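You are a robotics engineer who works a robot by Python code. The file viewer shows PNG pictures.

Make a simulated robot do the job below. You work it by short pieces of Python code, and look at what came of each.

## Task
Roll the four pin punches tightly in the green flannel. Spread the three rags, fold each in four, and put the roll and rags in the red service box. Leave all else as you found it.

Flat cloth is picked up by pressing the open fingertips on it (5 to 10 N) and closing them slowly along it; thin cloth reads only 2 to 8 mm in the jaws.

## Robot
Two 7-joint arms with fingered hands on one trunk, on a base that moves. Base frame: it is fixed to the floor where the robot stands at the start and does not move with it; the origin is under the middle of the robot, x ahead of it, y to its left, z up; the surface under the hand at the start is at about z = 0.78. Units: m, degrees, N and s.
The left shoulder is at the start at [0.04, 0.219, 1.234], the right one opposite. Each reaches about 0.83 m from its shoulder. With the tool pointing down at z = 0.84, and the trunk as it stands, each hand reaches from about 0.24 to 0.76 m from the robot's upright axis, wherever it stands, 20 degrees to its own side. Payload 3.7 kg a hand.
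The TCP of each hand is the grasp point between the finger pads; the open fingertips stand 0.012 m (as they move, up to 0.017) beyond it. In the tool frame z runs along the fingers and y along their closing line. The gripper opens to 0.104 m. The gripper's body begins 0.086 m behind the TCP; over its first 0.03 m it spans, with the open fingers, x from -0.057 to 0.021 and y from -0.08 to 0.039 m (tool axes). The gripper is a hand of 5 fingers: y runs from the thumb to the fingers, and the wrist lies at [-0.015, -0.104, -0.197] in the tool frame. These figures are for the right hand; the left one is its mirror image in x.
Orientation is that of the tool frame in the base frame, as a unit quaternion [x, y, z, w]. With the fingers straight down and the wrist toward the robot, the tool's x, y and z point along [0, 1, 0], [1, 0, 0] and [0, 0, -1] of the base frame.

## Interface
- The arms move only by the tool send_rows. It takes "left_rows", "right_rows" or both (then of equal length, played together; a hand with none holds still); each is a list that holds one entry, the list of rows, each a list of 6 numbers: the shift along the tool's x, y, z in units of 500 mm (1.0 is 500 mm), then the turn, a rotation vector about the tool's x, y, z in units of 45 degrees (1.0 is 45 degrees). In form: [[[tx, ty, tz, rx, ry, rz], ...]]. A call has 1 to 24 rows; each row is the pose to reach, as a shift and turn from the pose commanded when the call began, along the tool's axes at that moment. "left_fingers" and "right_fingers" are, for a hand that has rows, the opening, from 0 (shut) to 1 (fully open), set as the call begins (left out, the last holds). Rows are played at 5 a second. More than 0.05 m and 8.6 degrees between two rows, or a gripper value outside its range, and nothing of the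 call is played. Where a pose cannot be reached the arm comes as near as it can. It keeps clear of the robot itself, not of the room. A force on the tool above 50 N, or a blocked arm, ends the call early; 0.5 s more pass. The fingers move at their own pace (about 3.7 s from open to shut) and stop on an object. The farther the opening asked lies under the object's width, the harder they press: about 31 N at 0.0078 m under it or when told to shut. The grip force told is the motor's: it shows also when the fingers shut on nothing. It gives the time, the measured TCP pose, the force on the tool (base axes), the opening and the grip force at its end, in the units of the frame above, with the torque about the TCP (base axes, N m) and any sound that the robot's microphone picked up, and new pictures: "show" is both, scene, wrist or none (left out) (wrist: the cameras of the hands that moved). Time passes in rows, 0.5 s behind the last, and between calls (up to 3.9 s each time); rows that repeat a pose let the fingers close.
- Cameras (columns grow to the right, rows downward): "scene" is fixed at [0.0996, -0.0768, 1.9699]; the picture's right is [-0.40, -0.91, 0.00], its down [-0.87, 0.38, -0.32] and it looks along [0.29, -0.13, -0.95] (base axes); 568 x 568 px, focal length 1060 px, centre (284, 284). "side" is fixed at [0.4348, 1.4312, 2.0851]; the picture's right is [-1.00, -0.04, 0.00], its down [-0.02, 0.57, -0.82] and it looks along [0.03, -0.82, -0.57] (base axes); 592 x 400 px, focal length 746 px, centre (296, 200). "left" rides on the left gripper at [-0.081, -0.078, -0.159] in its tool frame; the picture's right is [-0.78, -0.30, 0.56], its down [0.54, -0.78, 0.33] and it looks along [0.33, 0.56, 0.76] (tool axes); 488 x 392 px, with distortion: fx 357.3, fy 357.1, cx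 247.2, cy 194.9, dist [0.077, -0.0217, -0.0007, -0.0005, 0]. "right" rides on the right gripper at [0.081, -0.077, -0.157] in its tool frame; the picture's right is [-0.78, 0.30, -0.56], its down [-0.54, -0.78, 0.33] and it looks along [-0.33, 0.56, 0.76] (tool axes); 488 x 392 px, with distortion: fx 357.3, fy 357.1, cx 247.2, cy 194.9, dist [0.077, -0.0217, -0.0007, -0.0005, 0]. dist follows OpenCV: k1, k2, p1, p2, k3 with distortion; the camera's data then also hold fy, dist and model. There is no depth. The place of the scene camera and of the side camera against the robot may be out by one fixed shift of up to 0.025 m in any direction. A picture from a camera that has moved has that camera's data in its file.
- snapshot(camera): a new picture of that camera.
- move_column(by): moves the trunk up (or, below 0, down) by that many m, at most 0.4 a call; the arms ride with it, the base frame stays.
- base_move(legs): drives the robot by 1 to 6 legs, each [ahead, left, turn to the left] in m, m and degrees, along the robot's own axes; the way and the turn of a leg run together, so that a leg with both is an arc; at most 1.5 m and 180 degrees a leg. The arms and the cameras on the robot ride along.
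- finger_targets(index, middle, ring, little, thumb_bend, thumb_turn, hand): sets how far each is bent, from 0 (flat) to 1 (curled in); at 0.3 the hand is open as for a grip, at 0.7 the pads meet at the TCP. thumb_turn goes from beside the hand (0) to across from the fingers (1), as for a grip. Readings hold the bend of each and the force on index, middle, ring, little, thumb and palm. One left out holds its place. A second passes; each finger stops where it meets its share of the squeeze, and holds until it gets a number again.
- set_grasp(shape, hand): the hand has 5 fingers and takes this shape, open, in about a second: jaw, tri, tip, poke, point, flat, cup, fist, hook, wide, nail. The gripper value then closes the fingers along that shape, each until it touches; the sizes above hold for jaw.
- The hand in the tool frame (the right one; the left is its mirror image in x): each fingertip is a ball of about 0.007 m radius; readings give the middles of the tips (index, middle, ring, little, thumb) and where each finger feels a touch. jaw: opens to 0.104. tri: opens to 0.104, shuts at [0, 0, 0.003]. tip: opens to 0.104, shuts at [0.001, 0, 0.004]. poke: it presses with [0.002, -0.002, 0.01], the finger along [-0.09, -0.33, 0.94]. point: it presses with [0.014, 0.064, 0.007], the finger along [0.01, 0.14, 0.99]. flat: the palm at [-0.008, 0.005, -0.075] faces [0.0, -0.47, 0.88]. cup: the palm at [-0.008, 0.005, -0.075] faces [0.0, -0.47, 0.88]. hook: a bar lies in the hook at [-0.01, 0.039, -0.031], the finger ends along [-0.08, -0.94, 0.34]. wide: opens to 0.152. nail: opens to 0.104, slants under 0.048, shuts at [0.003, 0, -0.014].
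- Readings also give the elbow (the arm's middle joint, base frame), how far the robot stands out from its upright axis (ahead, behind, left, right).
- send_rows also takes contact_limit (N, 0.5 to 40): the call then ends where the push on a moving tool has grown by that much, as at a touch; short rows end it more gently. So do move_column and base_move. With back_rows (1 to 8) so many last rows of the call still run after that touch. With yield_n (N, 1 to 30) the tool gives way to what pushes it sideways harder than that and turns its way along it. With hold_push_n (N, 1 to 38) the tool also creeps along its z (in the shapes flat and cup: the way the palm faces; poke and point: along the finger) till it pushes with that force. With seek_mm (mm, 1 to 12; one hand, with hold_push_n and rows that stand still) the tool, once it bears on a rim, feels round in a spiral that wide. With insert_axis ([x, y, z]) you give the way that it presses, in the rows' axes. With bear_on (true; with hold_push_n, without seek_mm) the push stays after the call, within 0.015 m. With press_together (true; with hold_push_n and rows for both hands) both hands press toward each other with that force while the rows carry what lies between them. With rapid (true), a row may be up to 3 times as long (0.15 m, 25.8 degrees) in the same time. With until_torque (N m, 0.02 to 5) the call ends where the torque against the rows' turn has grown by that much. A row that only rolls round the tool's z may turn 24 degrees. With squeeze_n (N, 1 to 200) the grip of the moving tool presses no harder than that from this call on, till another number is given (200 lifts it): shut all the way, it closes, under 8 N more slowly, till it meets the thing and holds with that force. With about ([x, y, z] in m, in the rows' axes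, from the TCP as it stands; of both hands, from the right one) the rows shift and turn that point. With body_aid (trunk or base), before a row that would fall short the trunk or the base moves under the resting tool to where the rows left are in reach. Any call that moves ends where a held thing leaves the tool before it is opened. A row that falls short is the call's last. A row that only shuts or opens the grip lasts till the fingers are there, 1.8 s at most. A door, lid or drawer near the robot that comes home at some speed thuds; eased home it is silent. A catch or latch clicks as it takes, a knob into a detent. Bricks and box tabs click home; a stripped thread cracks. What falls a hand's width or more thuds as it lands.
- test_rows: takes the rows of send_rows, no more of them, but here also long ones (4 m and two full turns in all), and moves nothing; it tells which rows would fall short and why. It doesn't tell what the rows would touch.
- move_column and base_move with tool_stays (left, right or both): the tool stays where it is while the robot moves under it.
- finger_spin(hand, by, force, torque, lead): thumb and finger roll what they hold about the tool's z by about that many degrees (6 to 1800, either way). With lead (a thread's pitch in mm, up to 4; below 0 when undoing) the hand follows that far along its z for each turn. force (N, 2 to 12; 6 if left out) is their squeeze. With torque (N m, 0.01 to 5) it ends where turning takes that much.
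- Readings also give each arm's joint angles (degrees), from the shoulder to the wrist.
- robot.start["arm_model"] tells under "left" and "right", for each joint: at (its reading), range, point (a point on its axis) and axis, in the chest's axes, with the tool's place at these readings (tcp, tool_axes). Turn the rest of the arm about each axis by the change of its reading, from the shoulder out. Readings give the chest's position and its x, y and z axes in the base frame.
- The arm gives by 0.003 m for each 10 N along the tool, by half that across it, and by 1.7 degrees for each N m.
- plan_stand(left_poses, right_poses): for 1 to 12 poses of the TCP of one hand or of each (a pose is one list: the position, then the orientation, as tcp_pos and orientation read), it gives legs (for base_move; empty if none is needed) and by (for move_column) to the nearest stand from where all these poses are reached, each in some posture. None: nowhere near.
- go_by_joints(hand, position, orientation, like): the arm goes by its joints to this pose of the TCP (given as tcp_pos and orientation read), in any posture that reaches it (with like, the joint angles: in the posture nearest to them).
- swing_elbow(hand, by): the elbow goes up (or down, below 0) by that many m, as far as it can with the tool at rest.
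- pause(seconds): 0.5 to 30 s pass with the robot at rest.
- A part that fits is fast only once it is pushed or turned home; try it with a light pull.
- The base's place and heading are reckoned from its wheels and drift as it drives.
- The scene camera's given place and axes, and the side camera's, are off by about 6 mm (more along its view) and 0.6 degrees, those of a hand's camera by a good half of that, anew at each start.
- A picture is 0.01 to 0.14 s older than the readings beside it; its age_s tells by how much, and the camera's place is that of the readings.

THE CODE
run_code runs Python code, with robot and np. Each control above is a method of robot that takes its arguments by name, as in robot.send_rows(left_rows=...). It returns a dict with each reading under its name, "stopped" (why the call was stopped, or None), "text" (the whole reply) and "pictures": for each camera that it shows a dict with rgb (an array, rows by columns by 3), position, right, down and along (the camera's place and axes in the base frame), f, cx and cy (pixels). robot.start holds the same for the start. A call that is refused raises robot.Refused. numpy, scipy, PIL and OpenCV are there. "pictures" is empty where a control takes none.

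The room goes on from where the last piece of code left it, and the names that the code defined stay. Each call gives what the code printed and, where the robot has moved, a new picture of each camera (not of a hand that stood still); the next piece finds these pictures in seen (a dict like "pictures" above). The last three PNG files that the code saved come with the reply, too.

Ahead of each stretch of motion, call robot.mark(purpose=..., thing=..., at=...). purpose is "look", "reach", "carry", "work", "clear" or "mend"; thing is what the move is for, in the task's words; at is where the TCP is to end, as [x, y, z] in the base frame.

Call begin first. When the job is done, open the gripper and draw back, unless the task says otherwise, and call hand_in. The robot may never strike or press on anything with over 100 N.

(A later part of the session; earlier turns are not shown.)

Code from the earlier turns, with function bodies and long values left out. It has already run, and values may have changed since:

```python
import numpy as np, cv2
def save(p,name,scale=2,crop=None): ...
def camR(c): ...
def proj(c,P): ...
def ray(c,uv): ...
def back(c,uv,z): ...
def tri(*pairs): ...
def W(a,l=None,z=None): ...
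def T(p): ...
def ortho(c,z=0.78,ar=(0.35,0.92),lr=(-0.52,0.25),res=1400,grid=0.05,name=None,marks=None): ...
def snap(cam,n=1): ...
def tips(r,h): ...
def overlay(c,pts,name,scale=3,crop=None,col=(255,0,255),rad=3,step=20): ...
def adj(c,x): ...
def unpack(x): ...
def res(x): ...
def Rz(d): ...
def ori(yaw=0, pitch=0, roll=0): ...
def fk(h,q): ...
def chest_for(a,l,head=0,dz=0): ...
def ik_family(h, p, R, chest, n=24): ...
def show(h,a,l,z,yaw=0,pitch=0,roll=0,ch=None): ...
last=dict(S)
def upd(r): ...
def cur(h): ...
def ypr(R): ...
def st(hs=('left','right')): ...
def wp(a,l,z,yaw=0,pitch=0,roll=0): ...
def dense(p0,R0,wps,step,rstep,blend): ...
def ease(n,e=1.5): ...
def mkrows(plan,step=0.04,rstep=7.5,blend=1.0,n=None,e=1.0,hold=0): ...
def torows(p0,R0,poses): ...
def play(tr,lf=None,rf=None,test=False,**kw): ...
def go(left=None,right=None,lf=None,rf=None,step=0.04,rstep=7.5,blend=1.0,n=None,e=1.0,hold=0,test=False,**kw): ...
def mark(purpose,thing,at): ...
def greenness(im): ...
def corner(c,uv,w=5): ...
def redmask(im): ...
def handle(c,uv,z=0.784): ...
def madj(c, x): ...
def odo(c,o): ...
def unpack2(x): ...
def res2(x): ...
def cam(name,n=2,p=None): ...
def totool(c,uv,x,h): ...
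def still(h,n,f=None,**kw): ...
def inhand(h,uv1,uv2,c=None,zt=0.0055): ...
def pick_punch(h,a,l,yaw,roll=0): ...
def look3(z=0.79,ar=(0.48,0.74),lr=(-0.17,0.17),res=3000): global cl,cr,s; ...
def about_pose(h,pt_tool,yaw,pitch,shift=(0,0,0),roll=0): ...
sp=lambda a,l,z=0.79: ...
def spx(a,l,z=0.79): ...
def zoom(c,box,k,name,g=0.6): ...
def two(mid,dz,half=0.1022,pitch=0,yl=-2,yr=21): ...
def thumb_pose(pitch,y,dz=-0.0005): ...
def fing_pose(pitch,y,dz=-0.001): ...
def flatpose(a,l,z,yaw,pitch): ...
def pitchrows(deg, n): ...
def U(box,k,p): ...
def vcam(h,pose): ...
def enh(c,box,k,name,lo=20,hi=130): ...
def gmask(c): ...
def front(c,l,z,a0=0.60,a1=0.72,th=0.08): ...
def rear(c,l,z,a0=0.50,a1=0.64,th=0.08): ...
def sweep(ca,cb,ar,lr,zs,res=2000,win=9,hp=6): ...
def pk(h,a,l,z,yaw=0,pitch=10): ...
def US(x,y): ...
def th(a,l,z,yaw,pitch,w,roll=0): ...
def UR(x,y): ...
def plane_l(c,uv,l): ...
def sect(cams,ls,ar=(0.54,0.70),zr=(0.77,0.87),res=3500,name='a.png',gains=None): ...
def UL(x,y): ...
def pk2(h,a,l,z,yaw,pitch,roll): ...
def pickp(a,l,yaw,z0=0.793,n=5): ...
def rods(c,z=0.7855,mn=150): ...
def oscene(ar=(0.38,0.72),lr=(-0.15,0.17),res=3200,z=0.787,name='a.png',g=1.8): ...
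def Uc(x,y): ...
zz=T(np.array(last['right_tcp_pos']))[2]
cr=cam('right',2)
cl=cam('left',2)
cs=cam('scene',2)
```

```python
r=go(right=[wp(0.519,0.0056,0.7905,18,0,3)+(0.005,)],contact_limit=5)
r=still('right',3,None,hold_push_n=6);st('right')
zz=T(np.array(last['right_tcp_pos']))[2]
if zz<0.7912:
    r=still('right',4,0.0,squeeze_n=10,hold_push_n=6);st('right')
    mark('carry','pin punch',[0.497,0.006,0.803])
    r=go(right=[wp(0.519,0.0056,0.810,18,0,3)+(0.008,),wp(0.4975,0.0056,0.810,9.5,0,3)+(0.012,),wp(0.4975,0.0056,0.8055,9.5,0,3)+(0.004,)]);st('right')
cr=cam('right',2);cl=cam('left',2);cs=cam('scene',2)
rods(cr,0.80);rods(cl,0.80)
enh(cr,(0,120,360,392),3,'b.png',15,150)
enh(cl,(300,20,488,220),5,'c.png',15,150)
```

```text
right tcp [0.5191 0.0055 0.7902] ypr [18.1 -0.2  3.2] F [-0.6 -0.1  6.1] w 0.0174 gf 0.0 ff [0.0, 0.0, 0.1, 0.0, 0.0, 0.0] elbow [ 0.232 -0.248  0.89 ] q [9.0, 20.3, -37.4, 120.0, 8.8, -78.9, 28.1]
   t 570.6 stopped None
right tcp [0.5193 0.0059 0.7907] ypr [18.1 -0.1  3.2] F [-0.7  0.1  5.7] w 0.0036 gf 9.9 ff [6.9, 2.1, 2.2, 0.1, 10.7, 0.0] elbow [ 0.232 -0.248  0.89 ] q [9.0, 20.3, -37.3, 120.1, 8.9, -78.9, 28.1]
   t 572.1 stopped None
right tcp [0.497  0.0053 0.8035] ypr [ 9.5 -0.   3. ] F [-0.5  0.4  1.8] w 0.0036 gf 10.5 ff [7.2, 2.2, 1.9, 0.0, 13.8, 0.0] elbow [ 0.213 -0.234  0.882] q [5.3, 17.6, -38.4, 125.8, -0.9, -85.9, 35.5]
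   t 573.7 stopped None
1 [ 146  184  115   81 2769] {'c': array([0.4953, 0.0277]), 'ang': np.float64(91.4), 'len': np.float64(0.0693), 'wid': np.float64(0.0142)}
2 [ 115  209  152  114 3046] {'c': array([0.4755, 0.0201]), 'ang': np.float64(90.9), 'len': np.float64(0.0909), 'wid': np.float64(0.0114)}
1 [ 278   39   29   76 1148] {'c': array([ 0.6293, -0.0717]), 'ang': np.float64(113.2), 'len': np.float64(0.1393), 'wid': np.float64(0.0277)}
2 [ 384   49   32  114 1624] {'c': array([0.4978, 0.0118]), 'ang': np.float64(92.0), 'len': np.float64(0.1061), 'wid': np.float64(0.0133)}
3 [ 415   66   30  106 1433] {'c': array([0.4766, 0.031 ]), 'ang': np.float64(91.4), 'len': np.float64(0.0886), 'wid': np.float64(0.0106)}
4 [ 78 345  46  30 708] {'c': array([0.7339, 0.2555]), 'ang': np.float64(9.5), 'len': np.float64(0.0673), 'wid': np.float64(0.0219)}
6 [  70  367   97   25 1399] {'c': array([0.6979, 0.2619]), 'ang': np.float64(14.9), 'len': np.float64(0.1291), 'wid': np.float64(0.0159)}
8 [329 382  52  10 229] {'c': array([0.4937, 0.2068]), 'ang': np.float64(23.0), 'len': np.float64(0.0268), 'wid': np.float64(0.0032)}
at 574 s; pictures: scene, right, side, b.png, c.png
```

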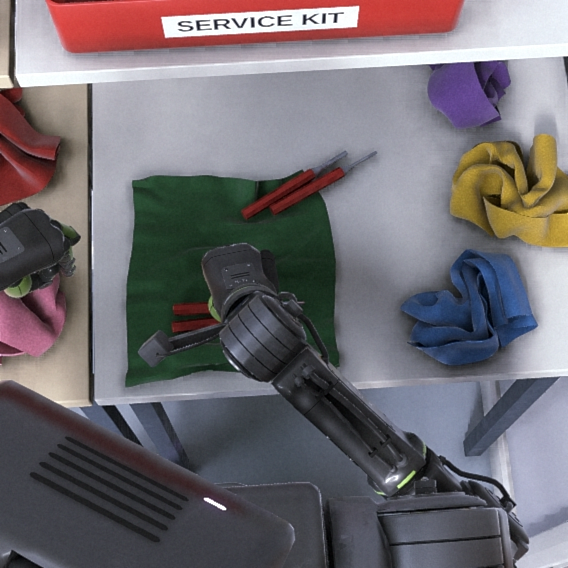

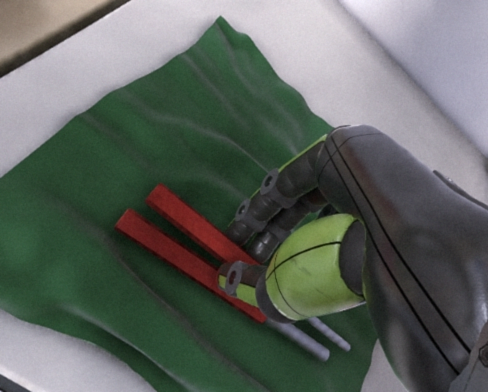

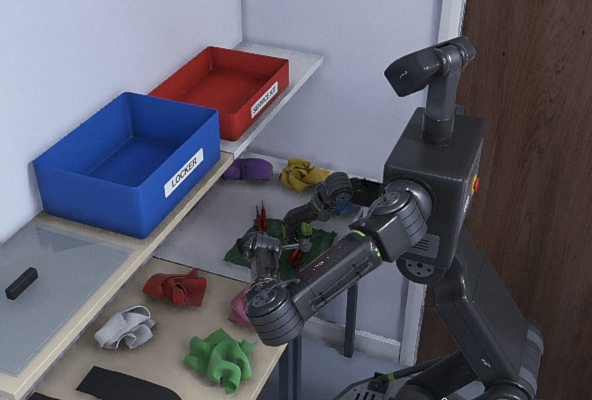

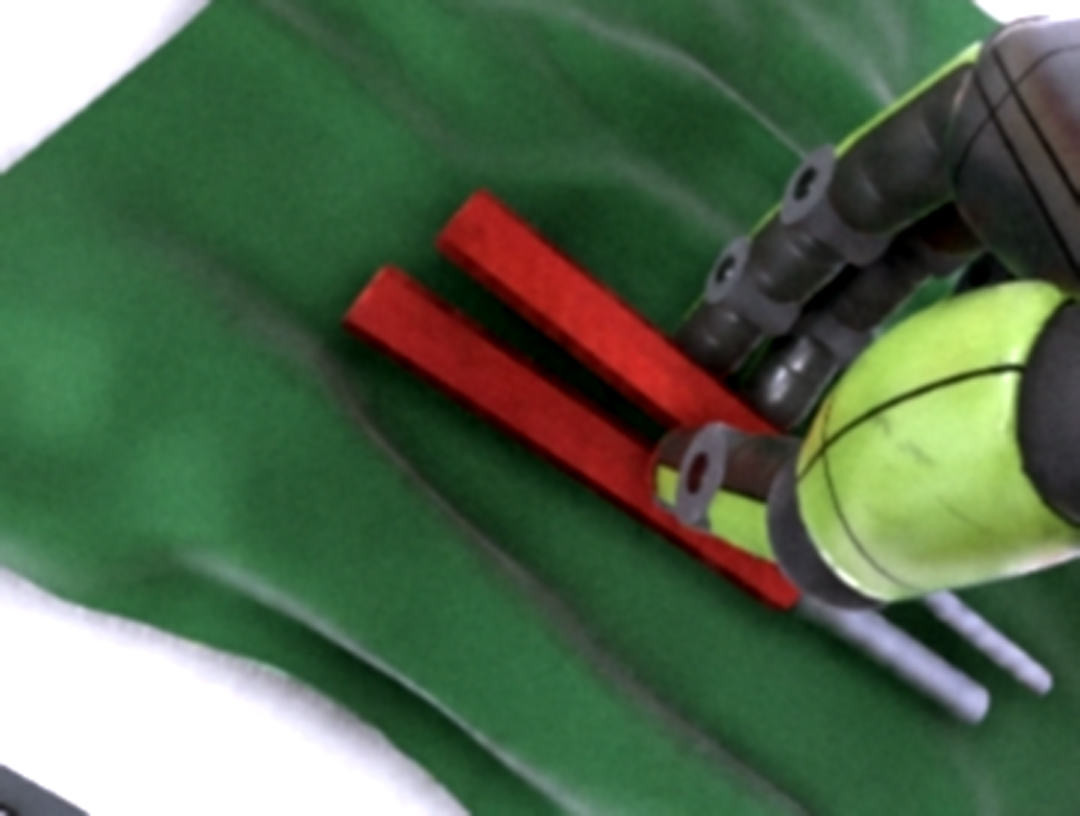

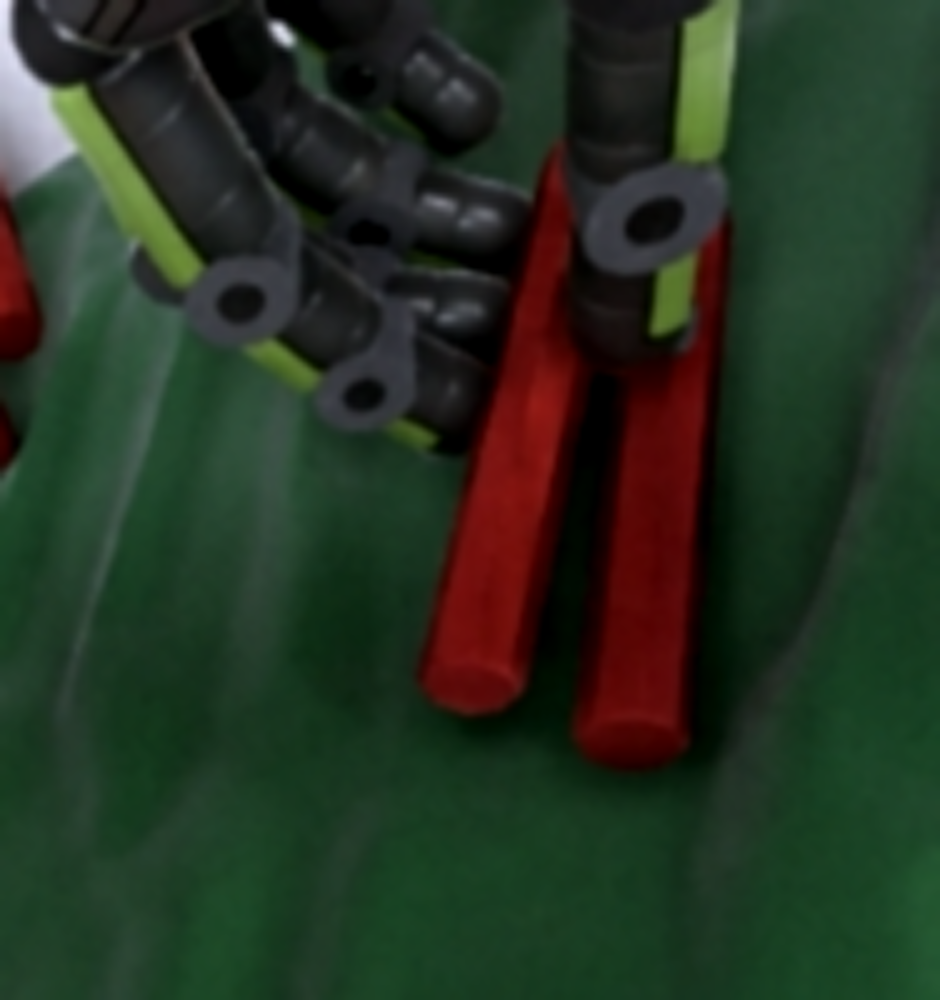

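```python
r=go(right=[wp(0.4975,0.0056,0.807,9.5,0,3)+(0.002,)]);st('right')
r=still('right',3,0.15);st('right')
mark('reach','pin punch',[0.638,-0.088,0.80])
r=go(right=[wp(0.50,0.004,0.825,10,0,3)+(0.012,),wp(0.636,-0.085,0.83,32,0,0)],rf=0.02);st('right')
cr=cam('right',2);cl=cam('left',2);cs=cam('scene',3)
rods(cs);rods(cr)
oscene((0.40,0.72),(-0.2,0.14),3000,0.7855,'a.png')
enh(cr,(0,120,360,392),3,'b.png',15,150)
enh(cl,(300,20,488,220),5,'c.png',15,150)
```

```text
right tcp [0.4976 0.006  0.8056] ypr [ 9.5 -0.3  2.9] F [-0.2  0.2 -0.8] w 0.0036 gf 9.9 ff [7.1, 2.1, 1.7, 0.0, 10.9, 0.0] elbow [ 0.216 -0.232  0.882] q [5.8, 17.2, -38.4, 125.8, -0.7, -86.8, 35.3]
   t 574.5 stopped None
right tcp [0.4974 0.0057 0.8058] ypr [ 9.5 -0.2  2.8] F [-0.2  0.2  0.3] w 0.0169 gf 0.1 ff [0.0, 0.0, 0.1, 0.0, 0.0, 0.0] elbow [ 0.216 -0.232  0.882] q [5.8, 17.3, -38.4, 125.9, -0.7, -86.7, 35.3]
   t 575.9 stopped None
right tcp [ 0.6362 -0.0858  0.8306] ypr [31.7 -0.2  0. ] F [-0.3  0.1  0.2] w 0.0018 gf 0.0 ff [0.0, 0.0, 0.0, 0.1, 0.0, 0.0] elbow [ 0.311 -0.293  0.94 ] q [26.4, 28.8, -27.6, 102.1, 38.4, -73.7, 0.8]
   t 577.8 stopped None
1 [   46     0   417    53 12954] {'c': array([ 0.8834, -0.0505]), 'ang': np.float64(87.8), 'len': np.float64(0.5188), 'wid': np.float64(0.0683)}
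2 [   0   88   59  118 4074] {'c': array([0.7296, 0.2465]), 'ang': np.float64(9.3), 'len': np.float64(0.1501), 'wid': np.float64(0.0667)}
9 [242 183  57  36 717] {'c': array([ 0.6334, -0.0543]), 'ang': np.float64(115.2), 'len': np.float64(0.073), 'wid': np.float64(0.02)}
17 [ 172  302   90   29 1952] {'c': array([0.4936, 0.0152]), 'ang': np.float64(90.1), 'len': np.float64(0.1014), 'wid': np.float64(0.0307)}
1 [ 118  189  159  137 4871] {'c': array([ 0.6389, -0.0834]), 'ang': np.float64(109.0), 'len': np.float64(0.1288), 'wid': np.float64(0.0299)}
at 578 s; pictures: scene, right, side, a.png, b.png, c.png
```

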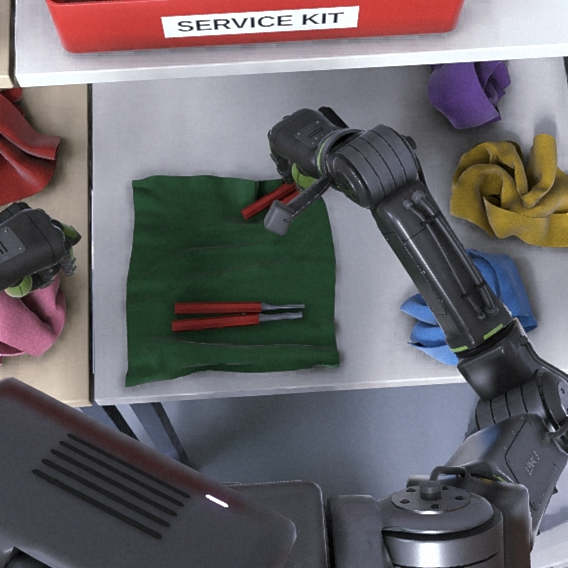

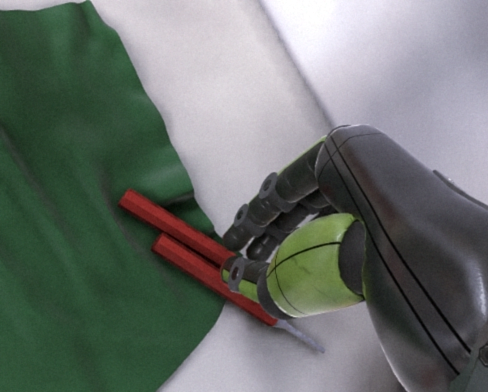

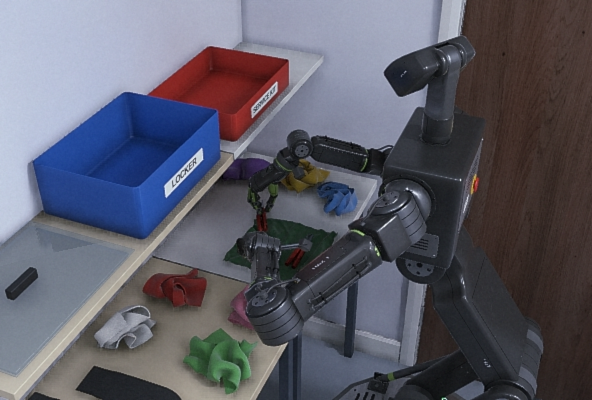

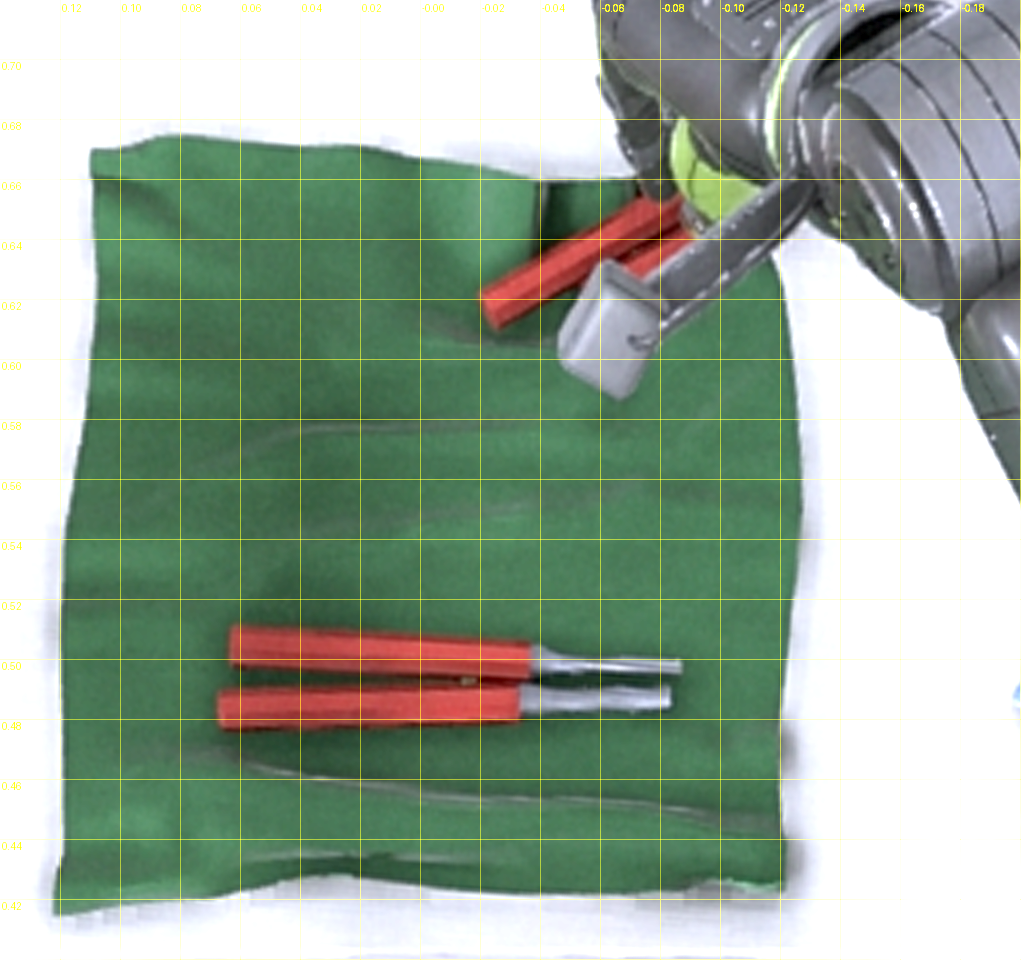

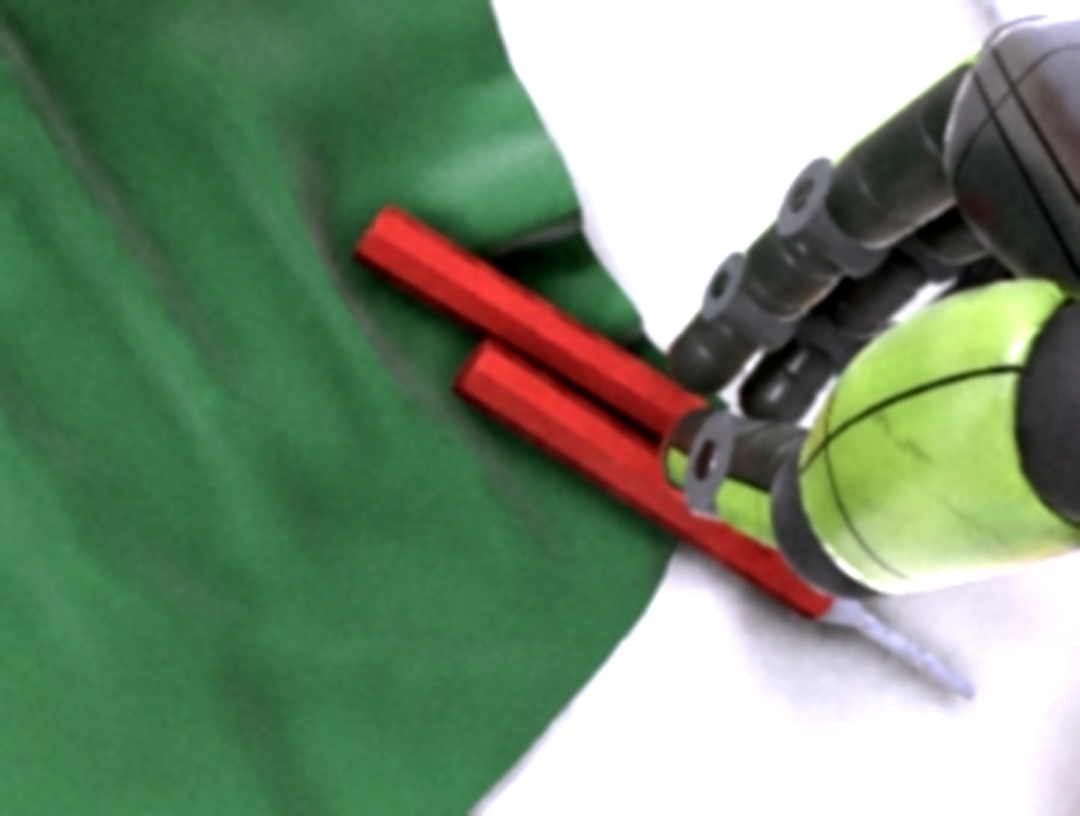

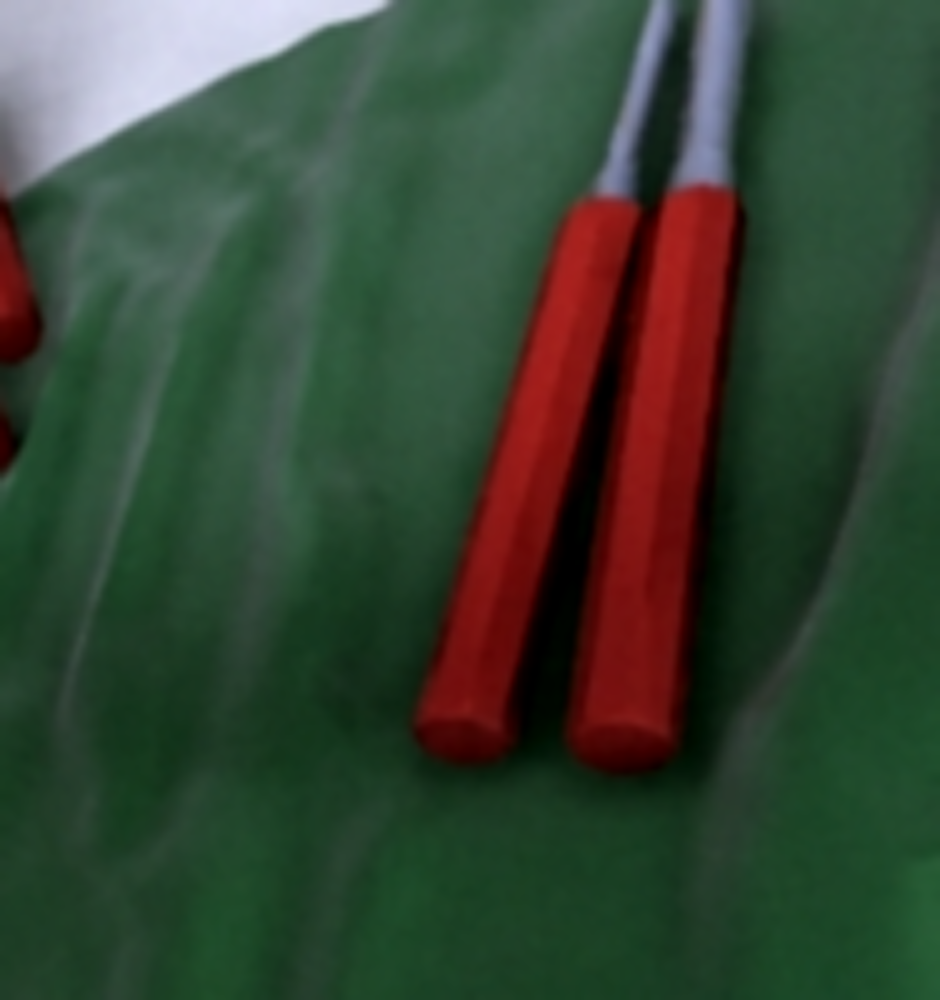

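```python
for uv in [(125,197),(225,258),(157,242),(274,319)]: print(T(back(cr,uv,0.7855)).round(4))
mark('reach','pin punch',[0.627,-0.041,0.791])
r=go(right=[wp(0.6272,-0.0413,0.815,35,0,3)+(0.02,),wp(0.6272,-0.0413,0.804,35,0,3)+(0.008,)],rf=0.16);st('right')
cr=cam('right',2);cl=cam('left',2)
enh(cr,(100,120,400,392),3,'b.png',15,150)
enh(cl,(200,0,400,200),5,'c.png',15,150)
```

```text
[ 0.6161 -0.024   0.7855]
[ 0.6546 -0.0896  0.7855]
[ 0.6188 -0.0571  0.7855]
[ 0.6636 -0.1435  0.7855]
right tcp [ 0.6268 -0.0406  0.8036] ypr [35.2  0.3  2.8] F [-0.1  0.3  0.6] w 0.0164 gf 0.1 ff [0.1, 0.0, 0.0, 0.0, 0.1, 0.0] elbow [ 0.311 -0.271  0.928] q [25.4, 24.4, -30.9, 98.9, 37.9, -70.2, -0.5]
   t 579.1 stopped None
at 579 s; pictures: scene, right, side, b.png, c.png
```

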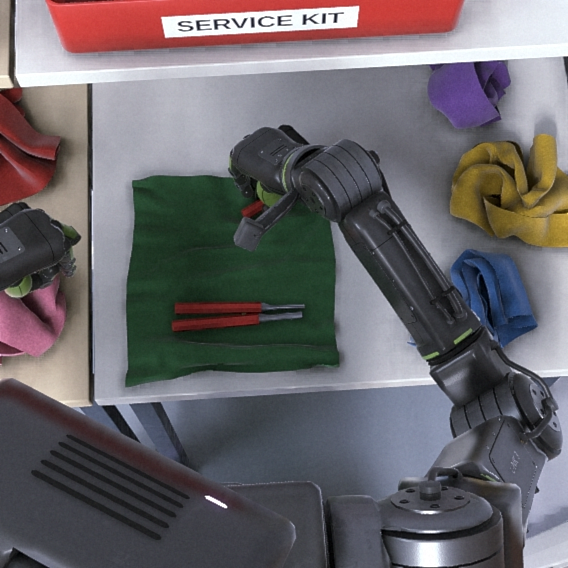

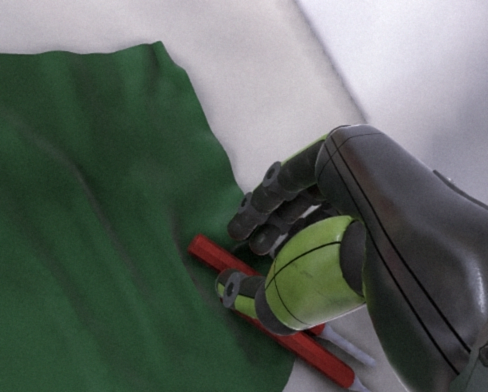

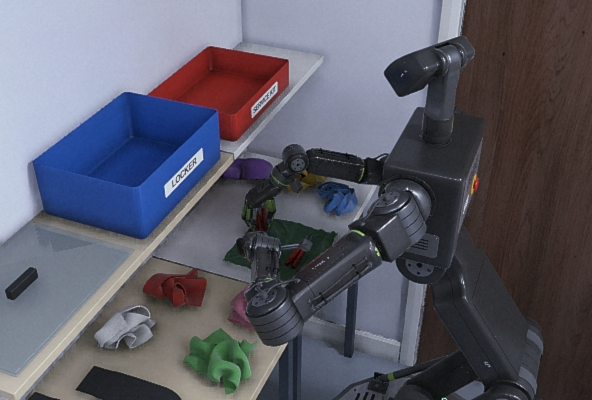

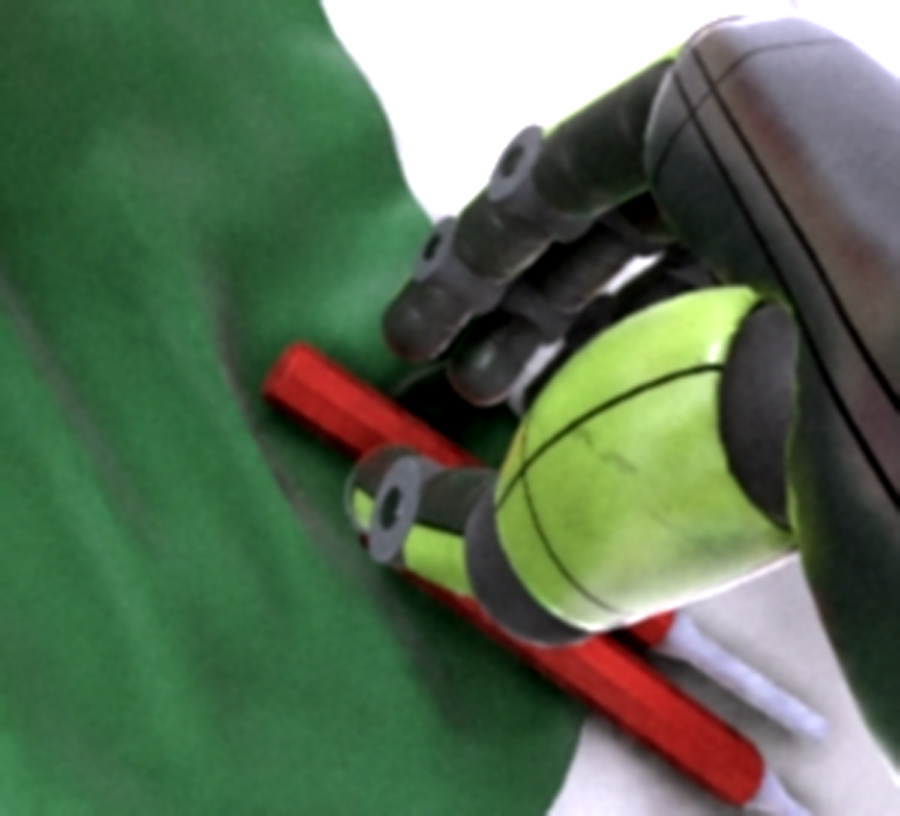

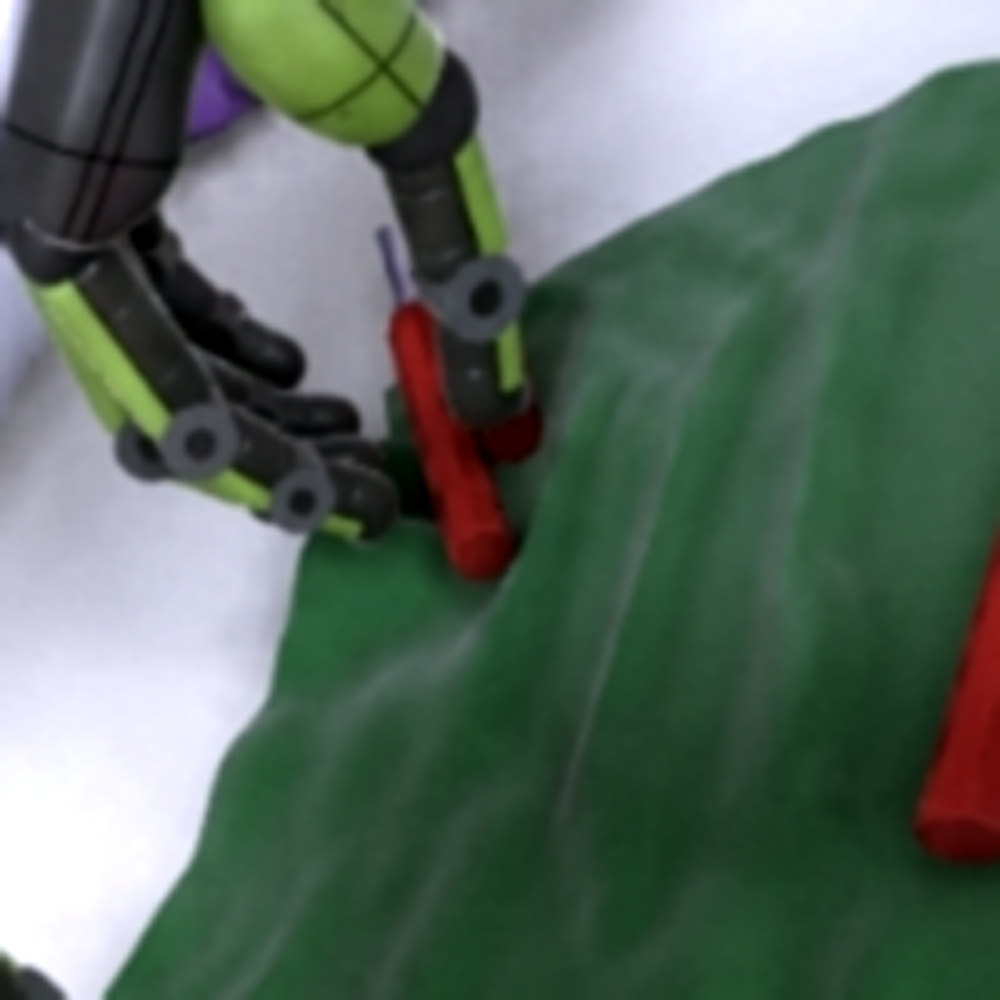

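```python
r=go(right=[wp(0.6262,-0.0413,0.7905,35,0,3)+(0.005,)],contact_limit=5)
r=still('right',3,None,hold_push_n=7);st('right')
zz=T(np.array(last['right_tcp_pos']))[2]
if zz<0.7915:
    r=still('right',4,0.0,squeeze_n=11,hold_push_n=7);st('right')
cr=cam('right',2);cl=cam('left',2)
enh(cr,(100,120,400,392),3,'b.png',15,150)
enh(cl,(200,0,400,200),5,'c.png',15,150)
```

```text
right tcp [ 0.6266 -0.0412  0.7889] ypr [35.2  0.2  3.1] F [-0.7 -0.1  7.2] w 0.0169 gf 0.0 ff [0.2, 0.0, 0.0, 0.1, 0.2, 0.0] elbow [ 0.307 -0.269  0.925] q [24.5, 24.2, -31.2, 96.9, 37.8, -68.0, -1.7]
   t 581.5 stopped None
right tcp [ 0.6274 -0.0411  0.7892] ypr [35.2  0.3  3.2] F [-0.3 -0.3  7.3] w 0.007 gf 10.8 ff [8.0, 1.6, 1.6, 0.1, 11.1, 0.1] elbow [ 0.307 -0.269  0.925] q [24.6, 24.1, -31.1, 96.7, 37.9, -67.9, -1.7]
   t 583.2 stopped None
at 583 s; pictures: scene, right, side, b.png, c.png
```

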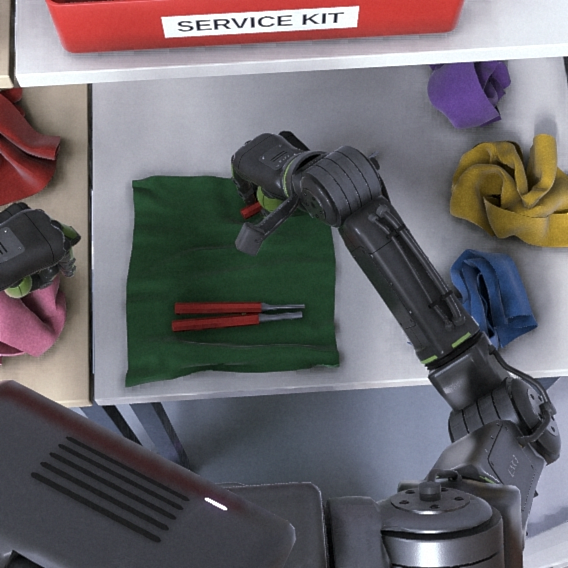

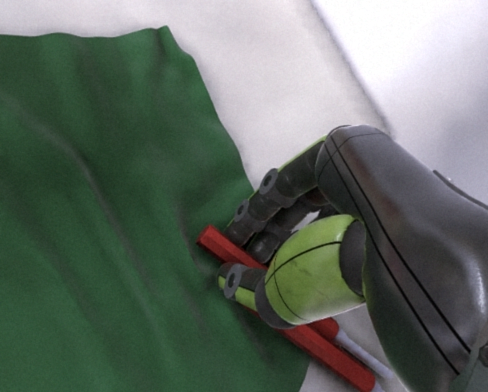

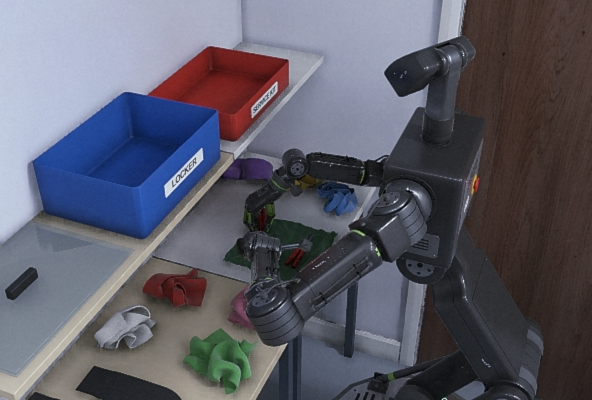

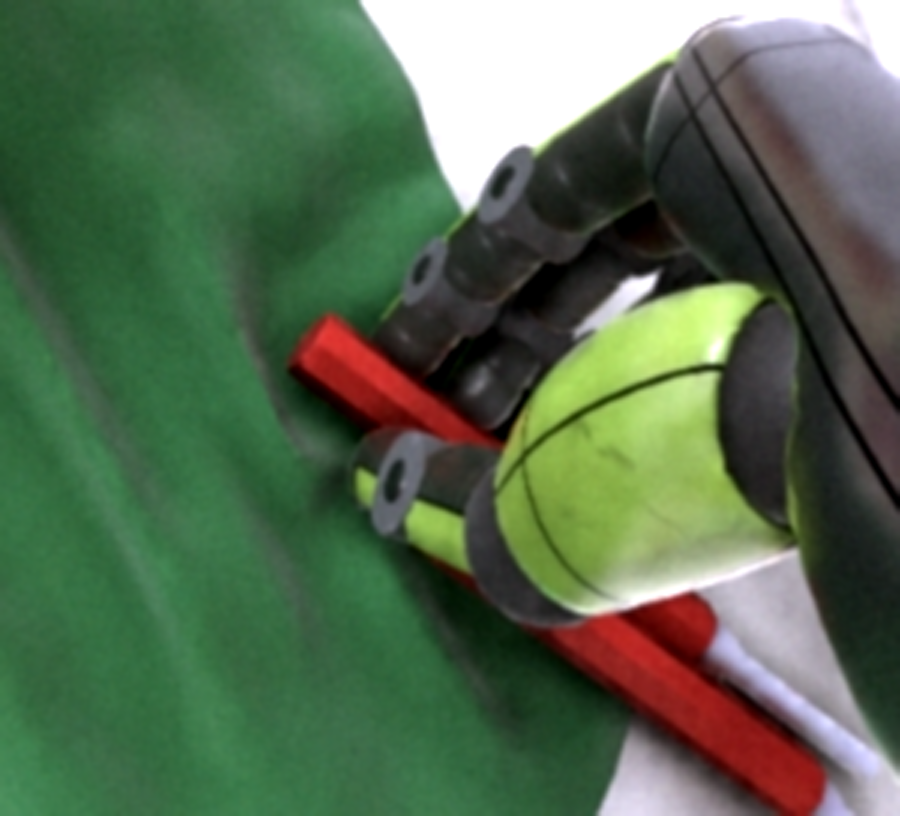

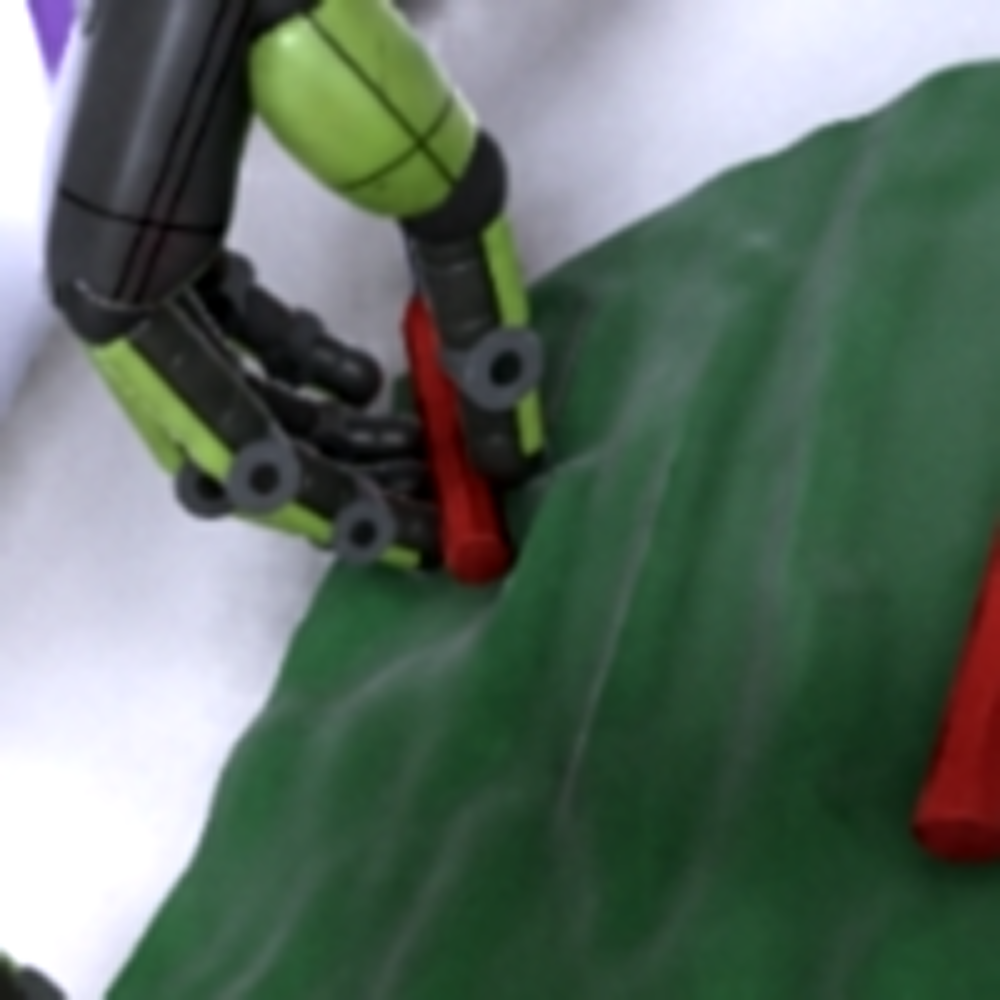

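```python
mark('carry','pin punch',[0.516,0.045,0.805])
r=go(right=[wp(0.6262,-0.0413,0.797,35,0,2)+(0.004,),wp(0.616,-0.023,0.804,35,0,0)+(0.008,)]);st('right')
print(last['right_torque'] if 'right_torque' in last else [k for k in last])
cr=cam('right',2);cl=cam('left',2)
enh(cr,(100,120,400,392),3,'b.png',15,150)
enh(cl,(200,0,400,200),5,'c.png',15,150)
```

```text
right tcp [ 0.6145 -0.0231  0.7996] ypr [34.8 -0.3 -0. ] F [-0.   0.3 -0.7] w 0.0065 gf 11.5 ff [6.4, 2.4, 0.6, 0.0, 9.3, 0.0] elbow [ 0.307 -0.261  0.921] q [24.2, 22.6, -33.6, 102.0, 31.1, -71.8, 3.2]
   t 584.7 stopped None
[-0.03, 0.02, -0.01]
at 585 s; pictures: scene, right, side, b.png, c.png
```

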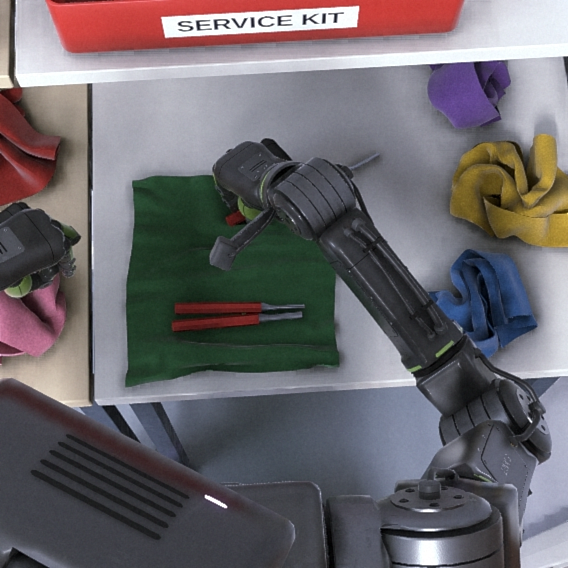

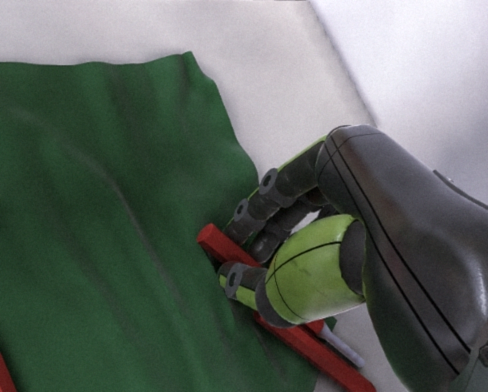

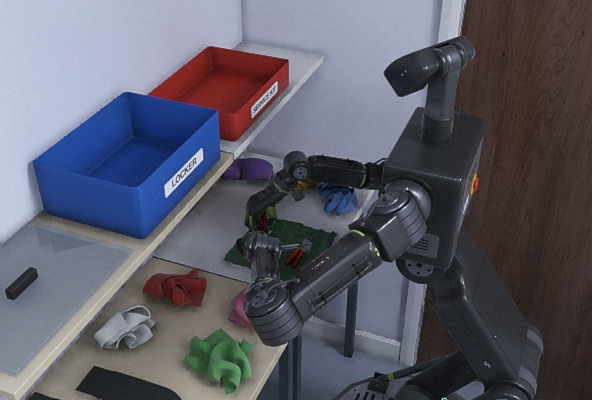

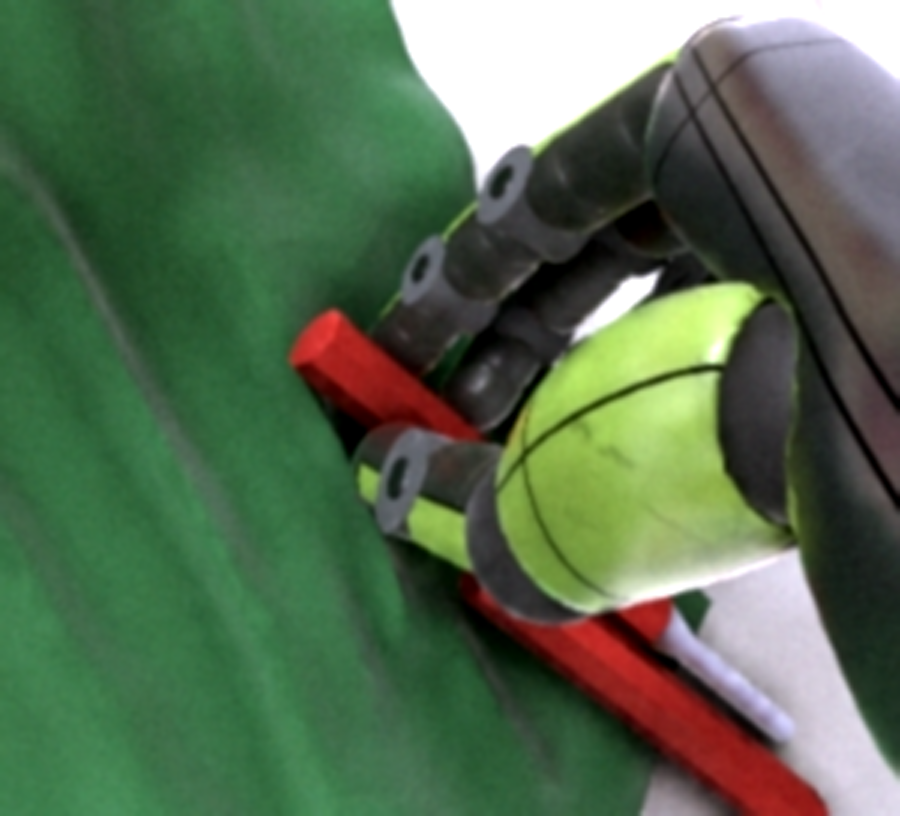

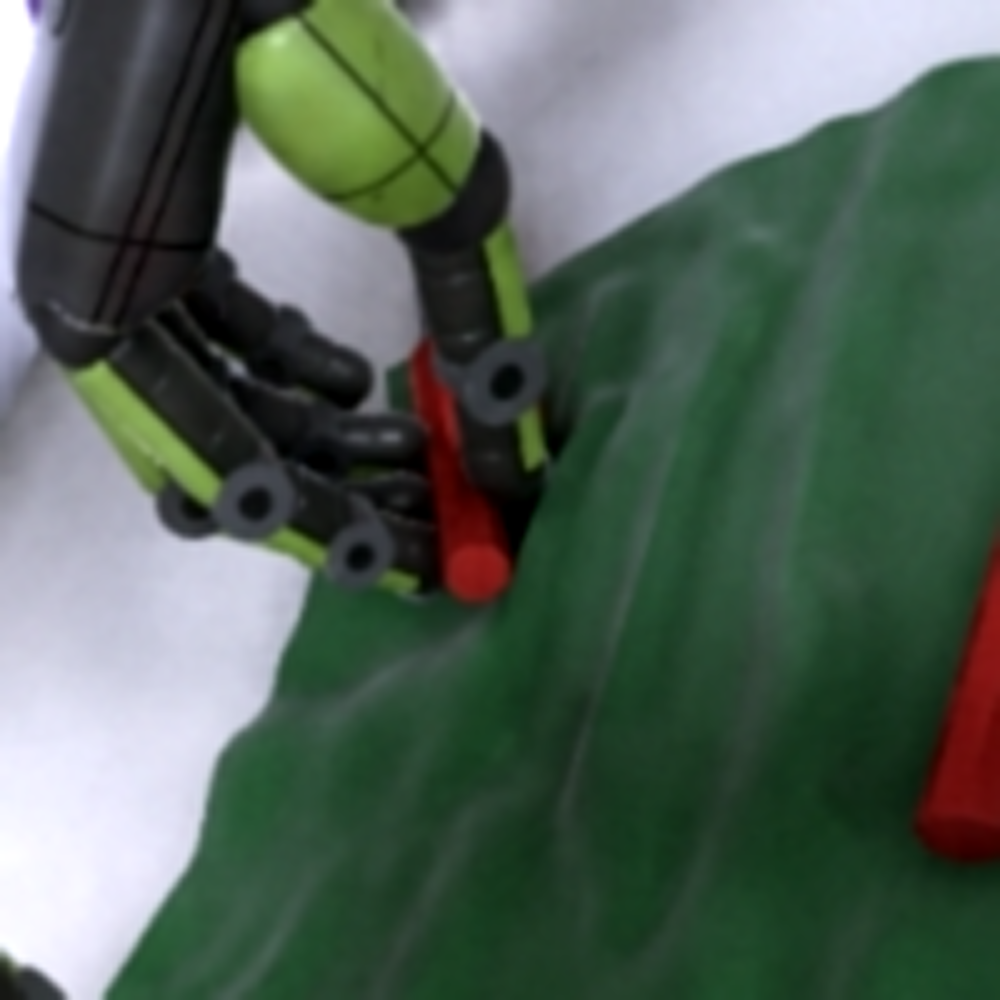

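```python
r=go(right=[wp(0.601,0.003,0.799,35,0,1)+(0.01,),wp(0.600,0.004,0.792,35,0,3)+(0.004,)]);st('right')
r=still('right',2,0.17)
mark('reach','pin punch',[0.619,-0.03,0.791])
r=go(right=[wp(0.600,0.004,0.803,35,0,3)+(0.01,),wp(0.619,-0.030,0.803,35,0,3)+(0.02,)]);st('right')
cr=cam('right',2);cl=cam('left',2);cs=cam('scene',2)
rods(cr);rods(cs)
enh(cr,(100,120,400,392),3,'b.png',15,150)
enh(cl,(200,0,400,200),5,'c.png',15,150)
```

```text
right tcp [0.6009 0.0048 0.794 ] ypr [34.7  0.2  2.8] F [-0.  -0.4  3.7] w 0.0062 gf 10.7 ff [5.5, 1.4, 1.7, 0.0, 8.8, 0.0] elbow [ 0.301 -0.247  0.913] q [22.8, 20.1, -34.7, 102.3, 29.9, -71.3, 5.5]
   t 586.3 stopped None
right tcp [ 0.6189 -0.0306  0.8007] ypr [35.2  0.2  3.2] F [0.  0.5 0.4] w 0.0174 gf 0.1 ff [0.0, 0.0, 0.1, 0.1, 0.1, 0.0] elbow [ 0.308 -0.267  0.924] q [24.6, 23.7, -31.6, 100.1, 36.5, -70.5, 0.9]
   t 589.6 stopped None
1 [ 131  189  138   87 3150] {'c': array([ 0.612 , -0.0138]), 'ang': np.float64(122.4), 'len': np.float64(0.0878), 'wid': np.float64(0.0137)}
3 [ 272  330  103   62 2139] {'c': array([ 0.6459, -0.113 ]), 'ang': np.float64(120.7), 'len': np.float64(0.0772), 'wid': np.float64(0.014)}
1 [   46     0   417    53 12943] {'c': array([ 0.8834, -0.0505]), 'ang': np.float64(87.8), 'len': np.float64(0.5188), 'wid': np.float64(0.0682)}
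2 [   0   88   59  118 4081] {'c': array([0.7297, 0.2464]), 'ang': np.float64(9.3), 'len': np.float64(0.1501), 'wid': np.float64(0.0668)}
10 [204 206  50  36 587] {'c': array([ 0.607 , -0.0037]), 'ang': np.float64(120.9), 'len': np.float64(0.0654), 'wid': np.float64(0.0132)}
15 [ 172  302   90   29 1957] {'c': array([0.4935, 0.0152]), 'ang': np.float64(90.1), 'len': np.float64(0.1013), 'wid': np.float64(0.0307)}
at 590 s; pictures: scene, right, side, b.png, c.png
```

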